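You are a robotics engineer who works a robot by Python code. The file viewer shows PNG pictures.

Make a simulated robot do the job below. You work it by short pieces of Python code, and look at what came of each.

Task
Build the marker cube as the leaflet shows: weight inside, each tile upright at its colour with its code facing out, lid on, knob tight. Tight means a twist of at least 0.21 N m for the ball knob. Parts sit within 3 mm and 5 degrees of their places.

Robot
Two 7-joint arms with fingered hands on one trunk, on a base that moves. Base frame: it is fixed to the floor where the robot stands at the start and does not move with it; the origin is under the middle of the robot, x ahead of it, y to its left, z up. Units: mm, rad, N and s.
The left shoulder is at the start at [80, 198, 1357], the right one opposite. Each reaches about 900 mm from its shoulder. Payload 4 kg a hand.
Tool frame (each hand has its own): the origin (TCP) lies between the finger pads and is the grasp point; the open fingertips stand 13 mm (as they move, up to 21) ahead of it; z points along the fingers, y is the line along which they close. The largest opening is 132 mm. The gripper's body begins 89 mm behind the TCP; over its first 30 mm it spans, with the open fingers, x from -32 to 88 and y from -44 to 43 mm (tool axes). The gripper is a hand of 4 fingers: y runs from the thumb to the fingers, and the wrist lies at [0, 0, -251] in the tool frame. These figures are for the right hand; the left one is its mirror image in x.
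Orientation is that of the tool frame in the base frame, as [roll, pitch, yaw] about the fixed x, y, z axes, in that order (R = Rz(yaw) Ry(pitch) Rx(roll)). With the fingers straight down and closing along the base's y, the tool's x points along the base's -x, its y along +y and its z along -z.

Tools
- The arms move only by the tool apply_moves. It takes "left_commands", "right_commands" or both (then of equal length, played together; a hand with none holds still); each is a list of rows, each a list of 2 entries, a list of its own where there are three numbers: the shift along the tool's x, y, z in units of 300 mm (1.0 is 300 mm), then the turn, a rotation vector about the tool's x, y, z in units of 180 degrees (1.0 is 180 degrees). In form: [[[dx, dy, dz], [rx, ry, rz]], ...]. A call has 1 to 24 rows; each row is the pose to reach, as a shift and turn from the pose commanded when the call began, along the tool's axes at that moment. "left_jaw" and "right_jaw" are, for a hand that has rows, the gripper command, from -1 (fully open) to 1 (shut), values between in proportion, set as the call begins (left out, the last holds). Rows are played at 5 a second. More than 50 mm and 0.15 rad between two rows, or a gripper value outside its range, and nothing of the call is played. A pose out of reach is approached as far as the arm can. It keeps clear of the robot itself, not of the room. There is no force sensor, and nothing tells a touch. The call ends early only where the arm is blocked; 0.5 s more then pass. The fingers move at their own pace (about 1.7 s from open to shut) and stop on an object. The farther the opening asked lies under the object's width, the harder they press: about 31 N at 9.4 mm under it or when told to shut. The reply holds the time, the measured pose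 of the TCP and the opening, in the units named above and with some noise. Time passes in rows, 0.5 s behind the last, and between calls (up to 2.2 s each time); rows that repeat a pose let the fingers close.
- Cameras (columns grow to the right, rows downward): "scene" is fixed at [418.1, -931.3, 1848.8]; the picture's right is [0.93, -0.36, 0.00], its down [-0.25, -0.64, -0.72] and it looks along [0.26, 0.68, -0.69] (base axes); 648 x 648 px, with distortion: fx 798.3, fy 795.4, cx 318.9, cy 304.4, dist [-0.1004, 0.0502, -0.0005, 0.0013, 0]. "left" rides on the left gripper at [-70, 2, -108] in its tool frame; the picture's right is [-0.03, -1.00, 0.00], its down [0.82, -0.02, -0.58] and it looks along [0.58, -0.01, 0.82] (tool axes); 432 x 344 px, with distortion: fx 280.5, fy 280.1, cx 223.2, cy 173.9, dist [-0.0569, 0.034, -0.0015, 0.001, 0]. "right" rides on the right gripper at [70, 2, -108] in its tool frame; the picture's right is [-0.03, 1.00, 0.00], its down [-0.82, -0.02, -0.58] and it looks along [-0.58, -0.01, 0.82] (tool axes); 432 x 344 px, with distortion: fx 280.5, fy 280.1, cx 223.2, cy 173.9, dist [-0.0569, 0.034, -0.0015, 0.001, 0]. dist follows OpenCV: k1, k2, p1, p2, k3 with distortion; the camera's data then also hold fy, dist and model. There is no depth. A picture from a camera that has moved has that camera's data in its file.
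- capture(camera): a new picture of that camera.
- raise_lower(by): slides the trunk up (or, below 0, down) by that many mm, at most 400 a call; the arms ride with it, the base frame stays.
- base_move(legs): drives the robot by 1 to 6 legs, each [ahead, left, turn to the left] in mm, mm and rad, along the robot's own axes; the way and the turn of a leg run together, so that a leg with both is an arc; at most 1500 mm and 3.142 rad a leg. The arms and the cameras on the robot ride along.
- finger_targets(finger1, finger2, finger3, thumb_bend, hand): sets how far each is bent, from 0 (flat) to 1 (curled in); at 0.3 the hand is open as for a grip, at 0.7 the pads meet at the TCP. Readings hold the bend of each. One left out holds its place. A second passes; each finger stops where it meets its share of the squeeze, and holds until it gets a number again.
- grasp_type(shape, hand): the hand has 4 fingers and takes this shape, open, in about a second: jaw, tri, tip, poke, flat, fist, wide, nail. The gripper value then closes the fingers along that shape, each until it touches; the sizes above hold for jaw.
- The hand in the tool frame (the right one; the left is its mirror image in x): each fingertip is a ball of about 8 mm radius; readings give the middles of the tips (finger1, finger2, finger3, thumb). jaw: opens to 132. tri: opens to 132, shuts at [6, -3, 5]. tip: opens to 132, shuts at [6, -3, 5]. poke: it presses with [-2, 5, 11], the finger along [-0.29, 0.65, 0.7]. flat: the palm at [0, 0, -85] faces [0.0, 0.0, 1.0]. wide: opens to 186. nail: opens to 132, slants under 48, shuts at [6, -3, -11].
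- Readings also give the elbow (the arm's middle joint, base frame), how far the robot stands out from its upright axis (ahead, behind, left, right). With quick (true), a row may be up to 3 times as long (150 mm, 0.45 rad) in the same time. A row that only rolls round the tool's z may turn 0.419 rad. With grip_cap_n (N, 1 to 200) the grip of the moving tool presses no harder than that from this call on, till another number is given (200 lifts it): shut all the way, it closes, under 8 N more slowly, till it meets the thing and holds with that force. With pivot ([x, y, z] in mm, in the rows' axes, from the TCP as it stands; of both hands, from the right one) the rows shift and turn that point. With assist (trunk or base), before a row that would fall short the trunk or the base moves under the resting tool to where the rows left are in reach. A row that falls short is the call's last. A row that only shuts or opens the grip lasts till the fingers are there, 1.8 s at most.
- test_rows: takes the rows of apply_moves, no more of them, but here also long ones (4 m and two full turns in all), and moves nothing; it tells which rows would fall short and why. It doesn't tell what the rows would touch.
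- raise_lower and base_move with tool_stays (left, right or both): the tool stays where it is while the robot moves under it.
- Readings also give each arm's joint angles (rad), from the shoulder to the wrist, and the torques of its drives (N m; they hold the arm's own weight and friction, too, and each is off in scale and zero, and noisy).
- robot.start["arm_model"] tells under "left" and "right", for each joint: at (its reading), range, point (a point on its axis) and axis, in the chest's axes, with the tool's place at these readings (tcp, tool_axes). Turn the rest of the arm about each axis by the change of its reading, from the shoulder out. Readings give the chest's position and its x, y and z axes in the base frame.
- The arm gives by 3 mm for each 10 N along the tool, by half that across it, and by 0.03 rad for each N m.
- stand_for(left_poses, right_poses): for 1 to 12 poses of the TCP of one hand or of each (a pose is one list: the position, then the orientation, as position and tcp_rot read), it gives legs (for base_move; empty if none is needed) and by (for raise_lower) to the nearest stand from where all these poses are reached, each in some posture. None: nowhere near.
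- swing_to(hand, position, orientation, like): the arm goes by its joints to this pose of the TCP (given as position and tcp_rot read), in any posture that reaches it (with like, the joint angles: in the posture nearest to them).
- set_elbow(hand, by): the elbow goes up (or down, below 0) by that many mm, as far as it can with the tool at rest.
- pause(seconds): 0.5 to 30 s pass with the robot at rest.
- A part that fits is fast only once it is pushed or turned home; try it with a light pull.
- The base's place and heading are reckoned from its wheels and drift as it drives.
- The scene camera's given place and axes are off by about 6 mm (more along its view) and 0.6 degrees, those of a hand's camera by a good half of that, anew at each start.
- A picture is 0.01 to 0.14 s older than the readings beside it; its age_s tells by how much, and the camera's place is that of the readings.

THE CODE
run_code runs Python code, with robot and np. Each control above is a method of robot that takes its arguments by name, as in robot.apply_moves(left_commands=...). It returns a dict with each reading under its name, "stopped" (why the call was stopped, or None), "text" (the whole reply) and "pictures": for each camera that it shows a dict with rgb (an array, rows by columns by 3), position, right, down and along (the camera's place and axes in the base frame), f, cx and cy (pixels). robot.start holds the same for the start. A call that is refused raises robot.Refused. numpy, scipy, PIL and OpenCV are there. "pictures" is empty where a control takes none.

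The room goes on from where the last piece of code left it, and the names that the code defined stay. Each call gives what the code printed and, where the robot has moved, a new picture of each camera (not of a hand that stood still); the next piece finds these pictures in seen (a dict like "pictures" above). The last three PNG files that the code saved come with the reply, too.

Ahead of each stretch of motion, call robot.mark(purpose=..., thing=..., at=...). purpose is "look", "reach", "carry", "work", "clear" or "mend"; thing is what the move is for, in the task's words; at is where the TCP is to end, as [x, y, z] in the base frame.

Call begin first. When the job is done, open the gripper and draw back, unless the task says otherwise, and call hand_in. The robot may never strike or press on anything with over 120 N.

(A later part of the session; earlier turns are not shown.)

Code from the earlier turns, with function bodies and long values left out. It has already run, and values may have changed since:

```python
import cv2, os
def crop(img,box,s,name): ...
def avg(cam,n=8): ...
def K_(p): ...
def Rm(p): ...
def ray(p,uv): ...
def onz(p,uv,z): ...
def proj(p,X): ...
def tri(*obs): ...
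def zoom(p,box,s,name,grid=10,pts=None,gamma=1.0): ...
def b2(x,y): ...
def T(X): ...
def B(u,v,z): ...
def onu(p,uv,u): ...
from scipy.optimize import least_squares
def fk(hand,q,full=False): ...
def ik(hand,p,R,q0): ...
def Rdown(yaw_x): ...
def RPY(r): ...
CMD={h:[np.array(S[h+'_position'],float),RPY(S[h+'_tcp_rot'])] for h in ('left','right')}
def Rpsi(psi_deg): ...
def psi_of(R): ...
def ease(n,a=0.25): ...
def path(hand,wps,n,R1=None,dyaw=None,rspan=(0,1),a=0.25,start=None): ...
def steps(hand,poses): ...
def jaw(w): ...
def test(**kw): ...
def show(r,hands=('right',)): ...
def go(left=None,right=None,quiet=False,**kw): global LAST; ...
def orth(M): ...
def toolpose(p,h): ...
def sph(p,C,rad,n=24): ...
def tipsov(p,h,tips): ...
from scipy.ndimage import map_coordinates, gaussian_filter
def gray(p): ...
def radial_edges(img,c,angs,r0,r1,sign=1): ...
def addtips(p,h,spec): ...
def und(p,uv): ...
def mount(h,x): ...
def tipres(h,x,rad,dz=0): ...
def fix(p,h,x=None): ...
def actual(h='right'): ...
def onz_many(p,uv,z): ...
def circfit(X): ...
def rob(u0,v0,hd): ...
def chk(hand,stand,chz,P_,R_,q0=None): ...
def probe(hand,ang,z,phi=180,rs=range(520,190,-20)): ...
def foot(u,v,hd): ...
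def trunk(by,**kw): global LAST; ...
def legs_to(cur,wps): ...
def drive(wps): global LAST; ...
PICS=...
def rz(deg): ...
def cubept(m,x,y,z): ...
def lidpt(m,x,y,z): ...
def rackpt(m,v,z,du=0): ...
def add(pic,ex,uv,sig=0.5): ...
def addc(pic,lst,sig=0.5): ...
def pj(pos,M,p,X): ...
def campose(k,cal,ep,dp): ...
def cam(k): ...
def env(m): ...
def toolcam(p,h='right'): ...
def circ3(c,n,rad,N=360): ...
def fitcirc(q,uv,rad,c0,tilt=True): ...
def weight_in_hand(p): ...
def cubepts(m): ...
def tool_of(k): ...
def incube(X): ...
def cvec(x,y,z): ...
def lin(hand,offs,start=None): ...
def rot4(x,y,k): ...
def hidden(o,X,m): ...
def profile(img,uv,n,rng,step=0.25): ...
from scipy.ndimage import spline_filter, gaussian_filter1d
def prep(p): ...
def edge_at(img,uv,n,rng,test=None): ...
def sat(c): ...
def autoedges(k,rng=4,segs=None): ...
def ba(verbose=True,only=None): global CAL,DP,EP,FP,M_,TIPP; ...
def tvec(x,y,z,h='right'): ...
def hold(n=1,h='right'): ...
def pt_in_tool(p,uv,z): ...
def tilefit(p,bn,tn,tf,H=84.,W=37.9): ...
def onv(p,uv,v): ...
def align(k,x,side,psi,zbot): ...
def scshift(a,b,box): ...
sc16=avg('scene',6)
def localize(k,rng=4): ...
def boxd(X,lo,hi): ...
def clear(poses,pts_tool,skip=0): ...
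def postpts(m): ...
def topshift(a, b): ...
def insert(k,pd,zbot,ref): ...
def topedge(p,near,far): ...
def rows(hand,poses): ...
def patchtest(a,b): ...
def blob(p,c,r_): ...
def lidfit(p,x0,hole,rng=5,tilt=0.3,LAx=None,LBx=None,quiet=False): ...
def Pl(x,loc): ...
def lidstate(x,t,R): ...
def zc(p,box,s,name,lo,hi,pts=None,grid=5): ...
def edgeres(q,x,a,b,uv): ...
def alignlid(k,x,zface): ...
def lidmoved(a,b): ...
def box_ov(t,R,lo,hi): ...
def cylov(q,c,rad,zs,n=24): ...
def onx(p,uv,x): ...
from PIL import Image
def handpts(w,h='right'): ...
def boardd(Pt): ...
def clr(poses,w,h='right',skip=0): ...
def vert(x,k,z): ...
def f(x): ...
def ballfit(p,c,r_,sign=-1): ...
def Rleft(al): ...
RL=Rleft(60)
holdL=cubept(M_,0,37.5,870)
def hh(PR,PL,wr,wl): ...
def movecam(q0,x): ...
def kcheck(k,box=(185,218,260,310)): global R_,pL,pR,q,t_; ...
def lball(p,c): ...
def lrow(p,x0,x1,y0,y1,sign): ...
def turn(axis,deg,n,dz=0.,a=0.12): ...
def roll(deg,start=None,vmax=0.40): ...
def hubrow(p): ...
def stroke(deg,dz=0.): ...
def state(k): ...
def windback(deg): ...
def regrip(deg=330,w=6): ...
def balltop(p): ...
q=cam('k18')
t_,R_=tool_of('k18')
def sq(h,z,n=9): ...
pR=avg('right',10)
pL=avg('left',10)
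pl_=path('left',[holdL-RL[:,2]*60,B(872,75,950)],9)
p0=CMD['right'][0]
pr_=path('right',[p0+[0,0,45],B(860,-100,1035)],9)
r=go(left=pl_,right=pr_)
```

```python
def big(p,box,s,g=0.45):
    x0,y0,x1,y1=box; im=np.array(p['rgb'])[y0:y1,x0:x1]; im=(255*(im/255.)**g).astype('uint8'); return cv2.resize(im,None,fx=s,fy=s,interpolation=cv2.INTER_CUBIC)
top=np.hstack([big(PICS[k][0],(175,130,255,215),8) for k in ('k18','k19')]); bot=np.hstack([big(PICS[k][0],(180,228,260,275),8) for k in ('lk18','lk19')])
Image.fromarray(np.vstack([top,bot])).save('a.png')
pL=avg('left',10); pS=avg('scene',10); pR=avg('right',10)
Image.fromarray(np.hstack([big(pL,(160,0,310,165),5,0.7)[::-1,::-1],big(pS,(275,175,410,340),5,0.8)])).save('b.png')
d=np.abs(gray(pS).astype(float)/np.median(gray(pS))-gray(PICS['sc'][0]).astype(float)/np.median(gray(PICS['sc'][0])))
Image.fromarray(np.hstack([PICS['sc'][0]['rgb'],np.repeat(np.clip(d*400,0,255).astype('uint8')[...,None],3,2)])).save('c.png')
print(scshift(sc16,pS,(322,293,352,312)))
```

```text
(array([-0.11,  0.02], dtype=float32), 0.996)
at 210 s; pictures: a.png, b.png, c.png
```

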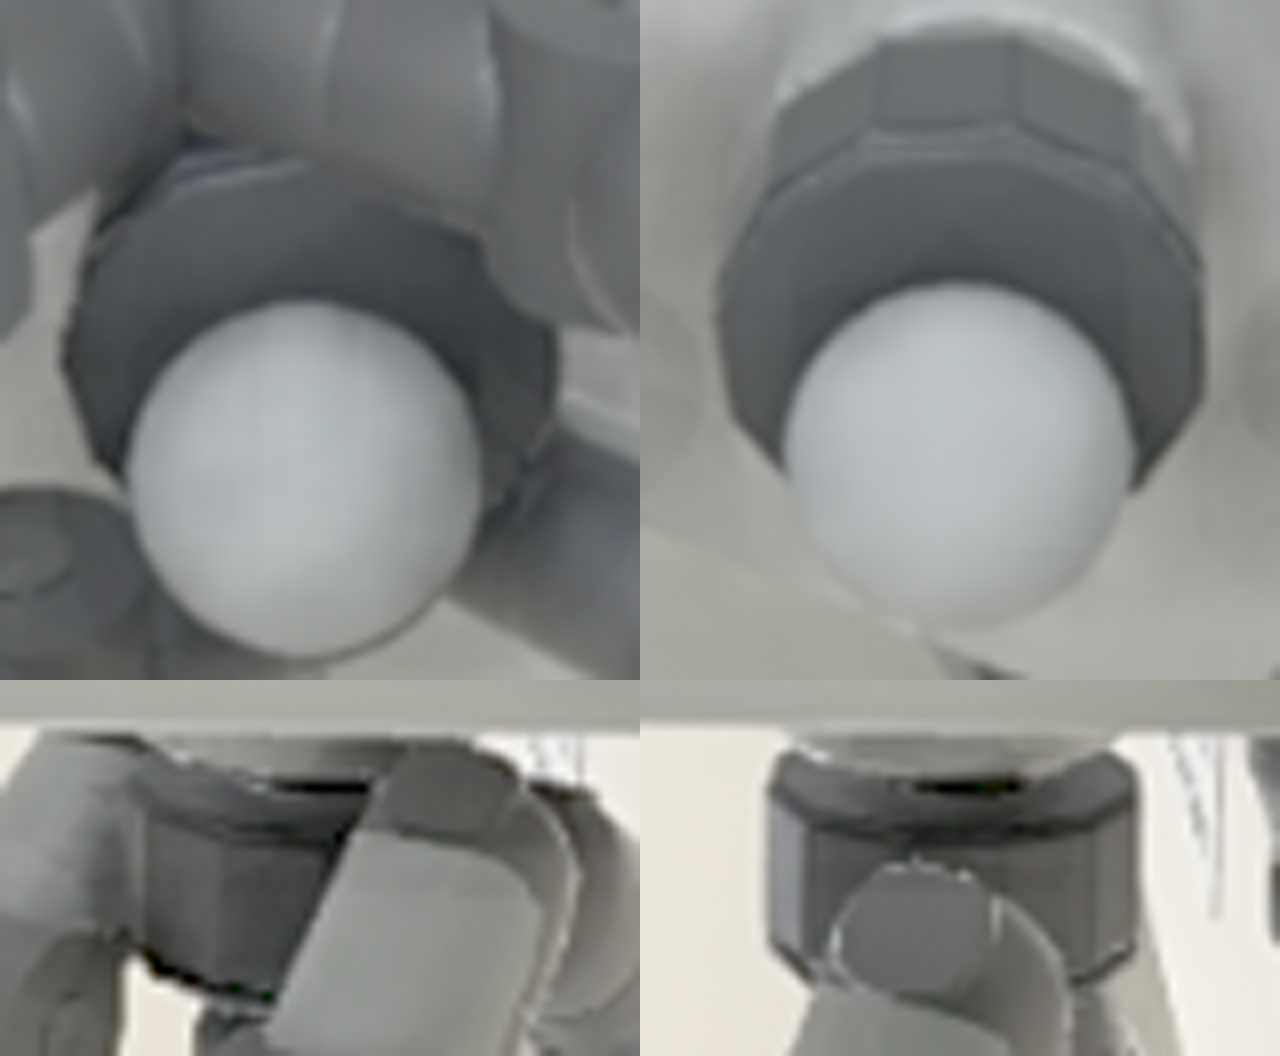

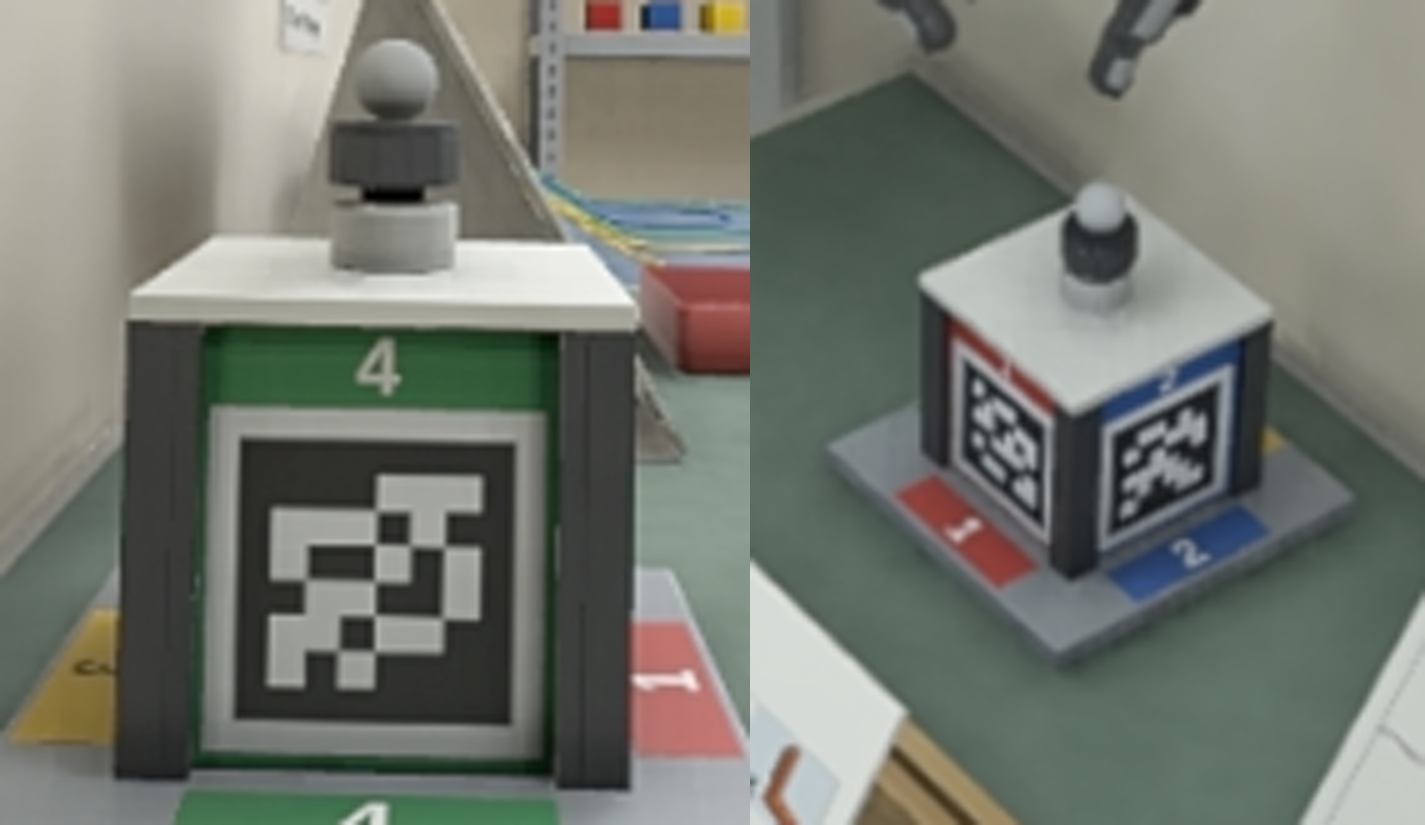

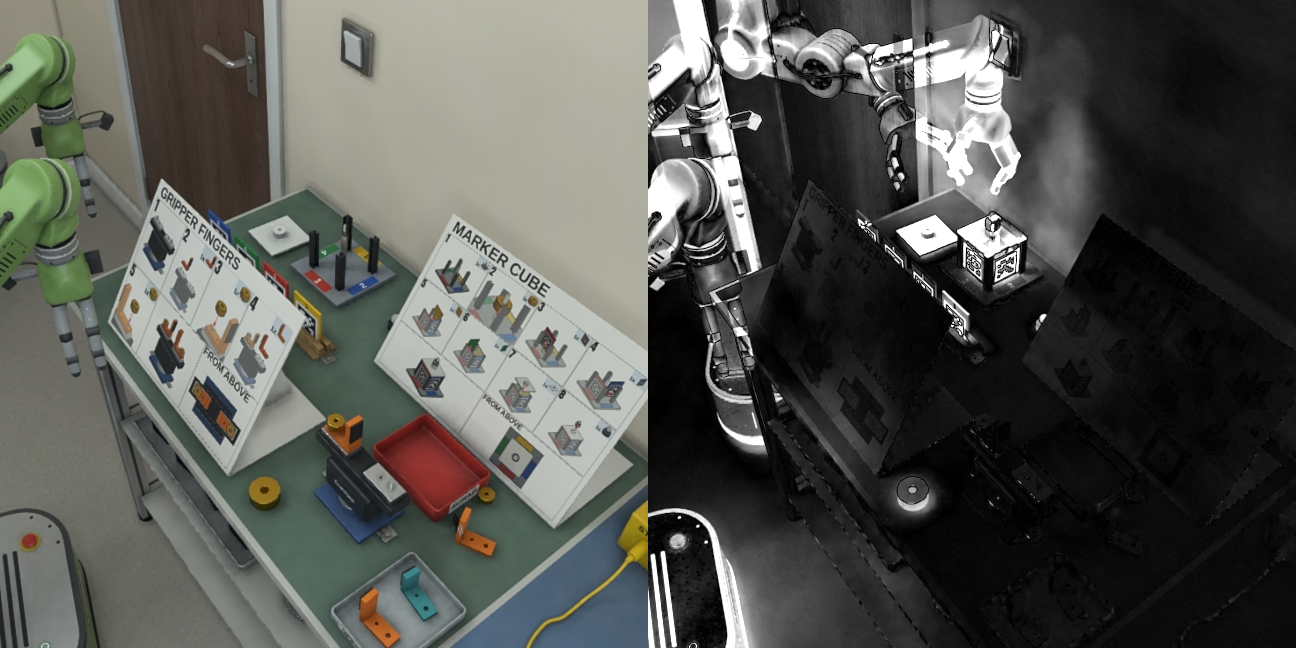

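```python
def unwrap(k,c0,r0):
    p=PICS[k][0]; qt=toolcam(p); c_,r_=ballfit(p,c0,r0,-1); o,d=ray(qt,c0); C=o+d*(9.5*280.5/r0)
    az=np.radians(np.arange(-180,180,2.)); el=np.radians(np.arange(5,76,2.)); A,E=np.meshgrid(az,el)
    P=C+9.5*np.stack([np.cos(E)*np.cos(A),np.cos(E)*np.sin(A),-np.sin(E)],-1); vis=((P-C)@(-d))/9.5>0.35
    uv=proj(qt,P.reshape(-1,3)); g=np.log(np.array(p['rgb']).astype(float).mean(2)+1)
    im=map_coordinates(g,[uv[:,1],uv[:,0]],order=3).reshape(A.shape)
    w=vis.astype(float); lp=gaussian_filter(im*w,(5,7),mode=('nearest','wrap'))/np.maximum(gaussian_filter(w,(5,7),mode=('nearest','wrap')),1e-3)
    return (im-lp)*w,vis
tiles=[]
for k in ('k10','k12','k13','k14','k15','k16','k18','k19'):
    im=np.array(PICS[k][0]['rgb']).astype(float).mean(2)[125:220,175:255]; hp=np.log(im+1)-gaussian_filter(np.log(im+1),2.5)
    tiles.append(cv2.resize(np.clip(128+hp*2500,0,255).astype('uint8'),None,fx=4.5,fy=4.5,interpolation=cv2.INTER_CUBIC))
Image.fromarray(np.vstack([np.hstack(tiles[:4]),np.hstack(tiles[4:])])).save('a.png')
for k in ('lk15','lk16','lk17_0','lk18','lk19'):
    p=PICS[k][0]; g=gray(p).astype(float)
    print(k,'lid',lrow(p,160,175,229,240,1),lrow(p,265,280,229,240,1),'| col 203-207',np.round(g[236:252,203:208].mean(1)).astype(int).tolist(),'| col 214-220',np.round(g[236:250,214:221].mean(1)).astype(int).tolist())
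```

```text
lk15 lid 233.06 234.88 | col 203-207 [48, 47, 35, 31, 31, 28, 26, 26, 21, 9, 3, 4, 3, 7, 7, 8] | col 214-220 [58, 60, 62, 63, 35, 4, 3, 12, 12, 9, 8, 5, 10, 14]
lk16 lid 232.93 234.64 | col 203-207 [36, 40, 45, 36, 34, 27, 24, 25, 27, 27, 25, 27, 25, 25, 27, 53] | col 214-220 [53, 54, 55, 40, 9, 0, 2, 13, 11, 8, 9, 5, 8, 7]
lk17_0 lid 232.86 234.54 | col 203-207 [84, 86, 55, 37, 34, 28, 29, 29, 22, 16, 16, 19, 26, 29, 28, 27] | col 214-220 [54, 55, 55, 48, 15, 3, 18, 16, 12, 8, 5, 6, 3, 9]
lk18 lid 232.85 234.52 | col 203-207 [83, 85, 55, 36, 33, 28, 28, 28, 21, 15, 16, 18, 26, 28, 27, 27] | col 214-220 [54, 54, 53, 48, 15, 3, 18, 15, 12, 8, 5, 5, 3, 9]
lk19 lid 232.83 232.57 | col 203-207 [65, 75, 68, 45, 37, 32, 32, 32, 25, 13, 8, 12, 20, 22, 21, 20] | col 214-220 [58, 61, 63, 52, 14, 2, 12, 15, 12, 8, 3, 3, 4, 12]
at 210 s; pictures: a.png
```

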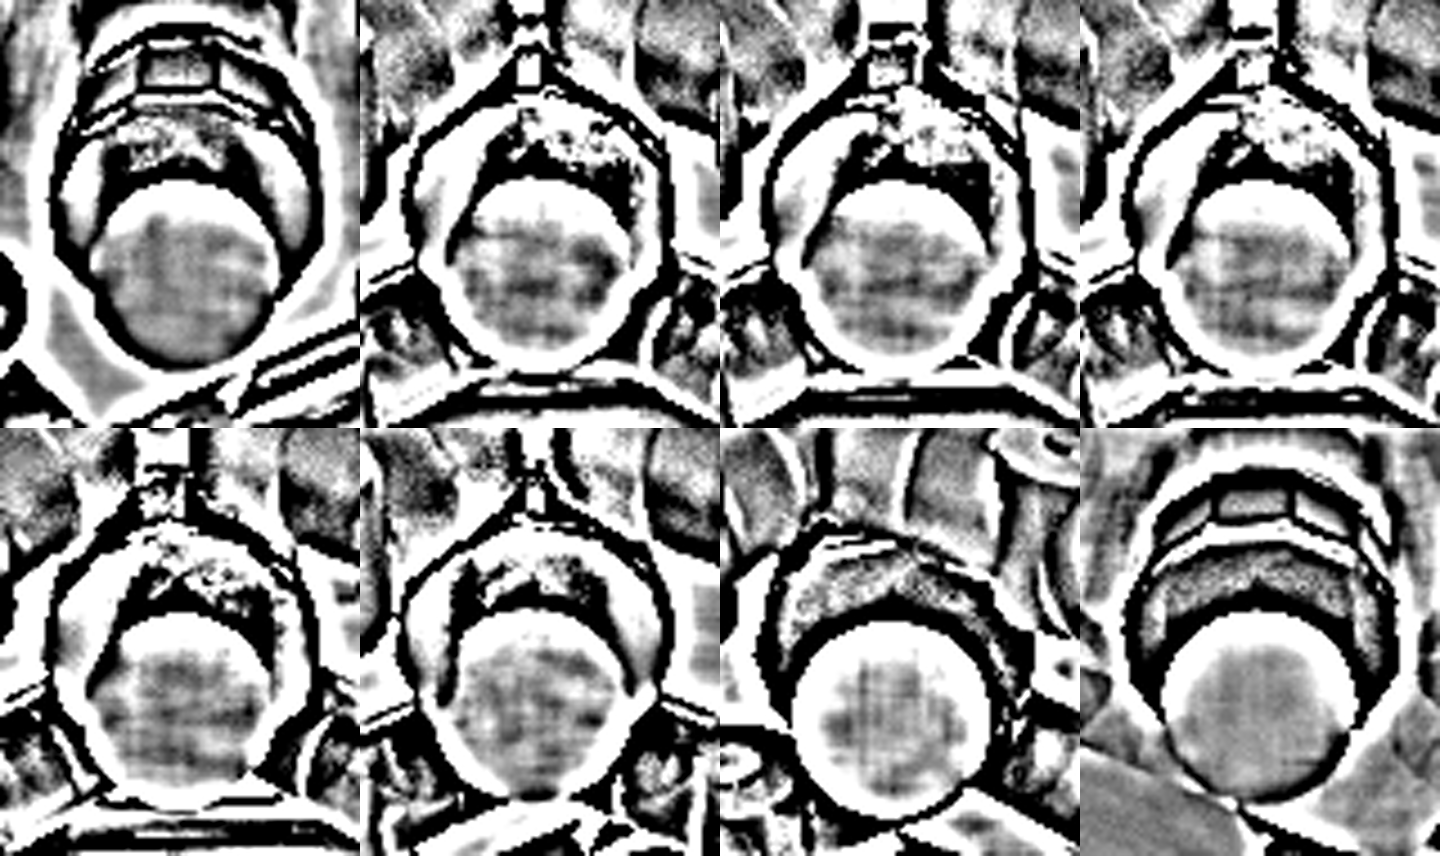

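```python
PICS['fin']=(pR,'right',2); localize('fin'); q=cam('fin')
zoom(pR,(115,0,305,175),6,'a.png',pts=proj(q,np.vstack([sq(48.2,898.3,5),sq(74.6,810.4,2)])),gamma=0.7)
g=gray(pR).astype(np.float32); obs=[]
for sx,sy,ex,ey in ((-1,-1,-1,1),(-1,-1,1,-1),(-1,1,1,1)):
    for t in np.linspace(0.1,0.8,8):
        P=np.array([sx+(ex-sx)*t,sy+(ey-sy)*t])*48.2; n3=np.array([sx if sx==ex else 0,sy if sy==ey else 0])
        a=proj(q,cubept(M_,*P,898.3)[None])[0]; b=proj(q,cubept(M_,*(P+n3),898.3)[None])[0]; n=(b-a)/np.linalg.norm(b-a)
        s_=np.arange(-5,5,0.1); v=map_coordinates(g,[(a[1]+s_*n[1]),(a[0]+s_*n[0])],order=3); i=np.argmin(np.gradient(gaussian_filter1d(v,4)))
        obs.append((P,n3,s_[i]/np.linalg.norm(b-a)))
A=np.array([[n[0],n[1],-P[1]*n[0]+P[0]*n[1],1] for P,n,d in obs]); y=np.array([d for P,n,d in obs]); x=least_squares(lambda x:np.r_[A@x-y,x[3]*3],np.zeros(4),loss='soft_l1',f_scale=0.3).x
print('lid offset mm',x[:2],'yaw deg',np.degrees(x[2]))
zoom(PICS['k12'][0],(110,0,330,70),5,'b.png',gamma=0.7)
```

```text
fin edges 22 median err px 0.05 dp [-0.1   0.62  0.06  0.14  0.03 -0.01]
lid offset mm [-0.51  0.42] yaw deg -0.2090344426508105
at 210 s; pictures: a.png, b.png
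```

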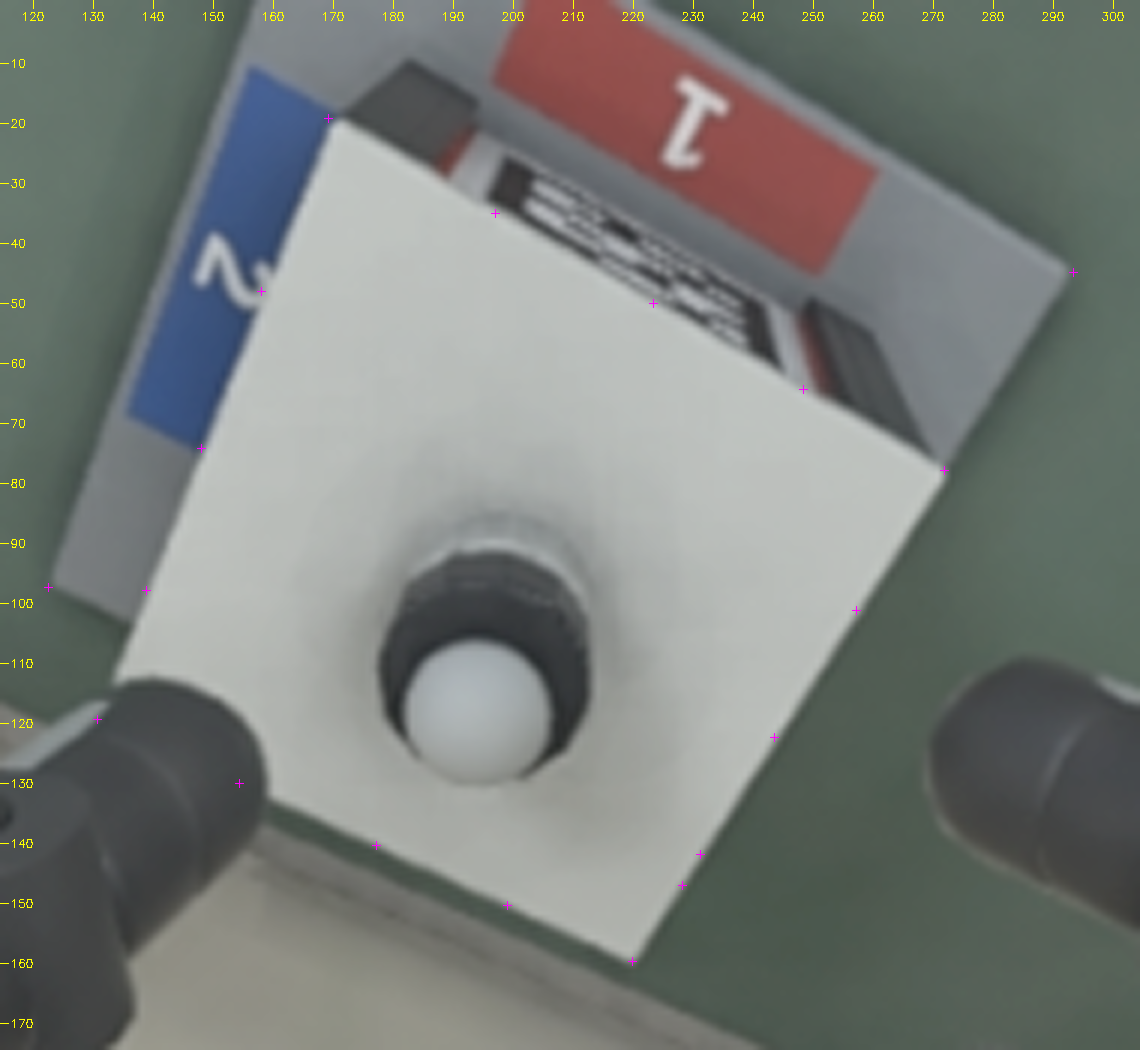

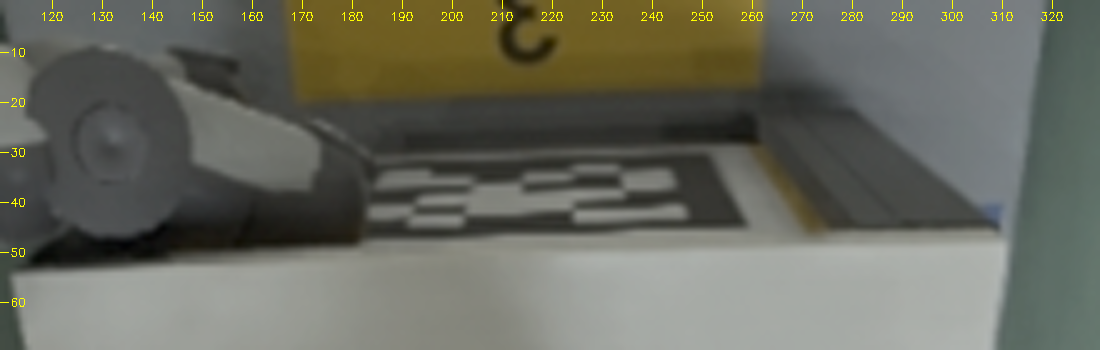

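Request:
hand_in()

```text
Handed in.
```

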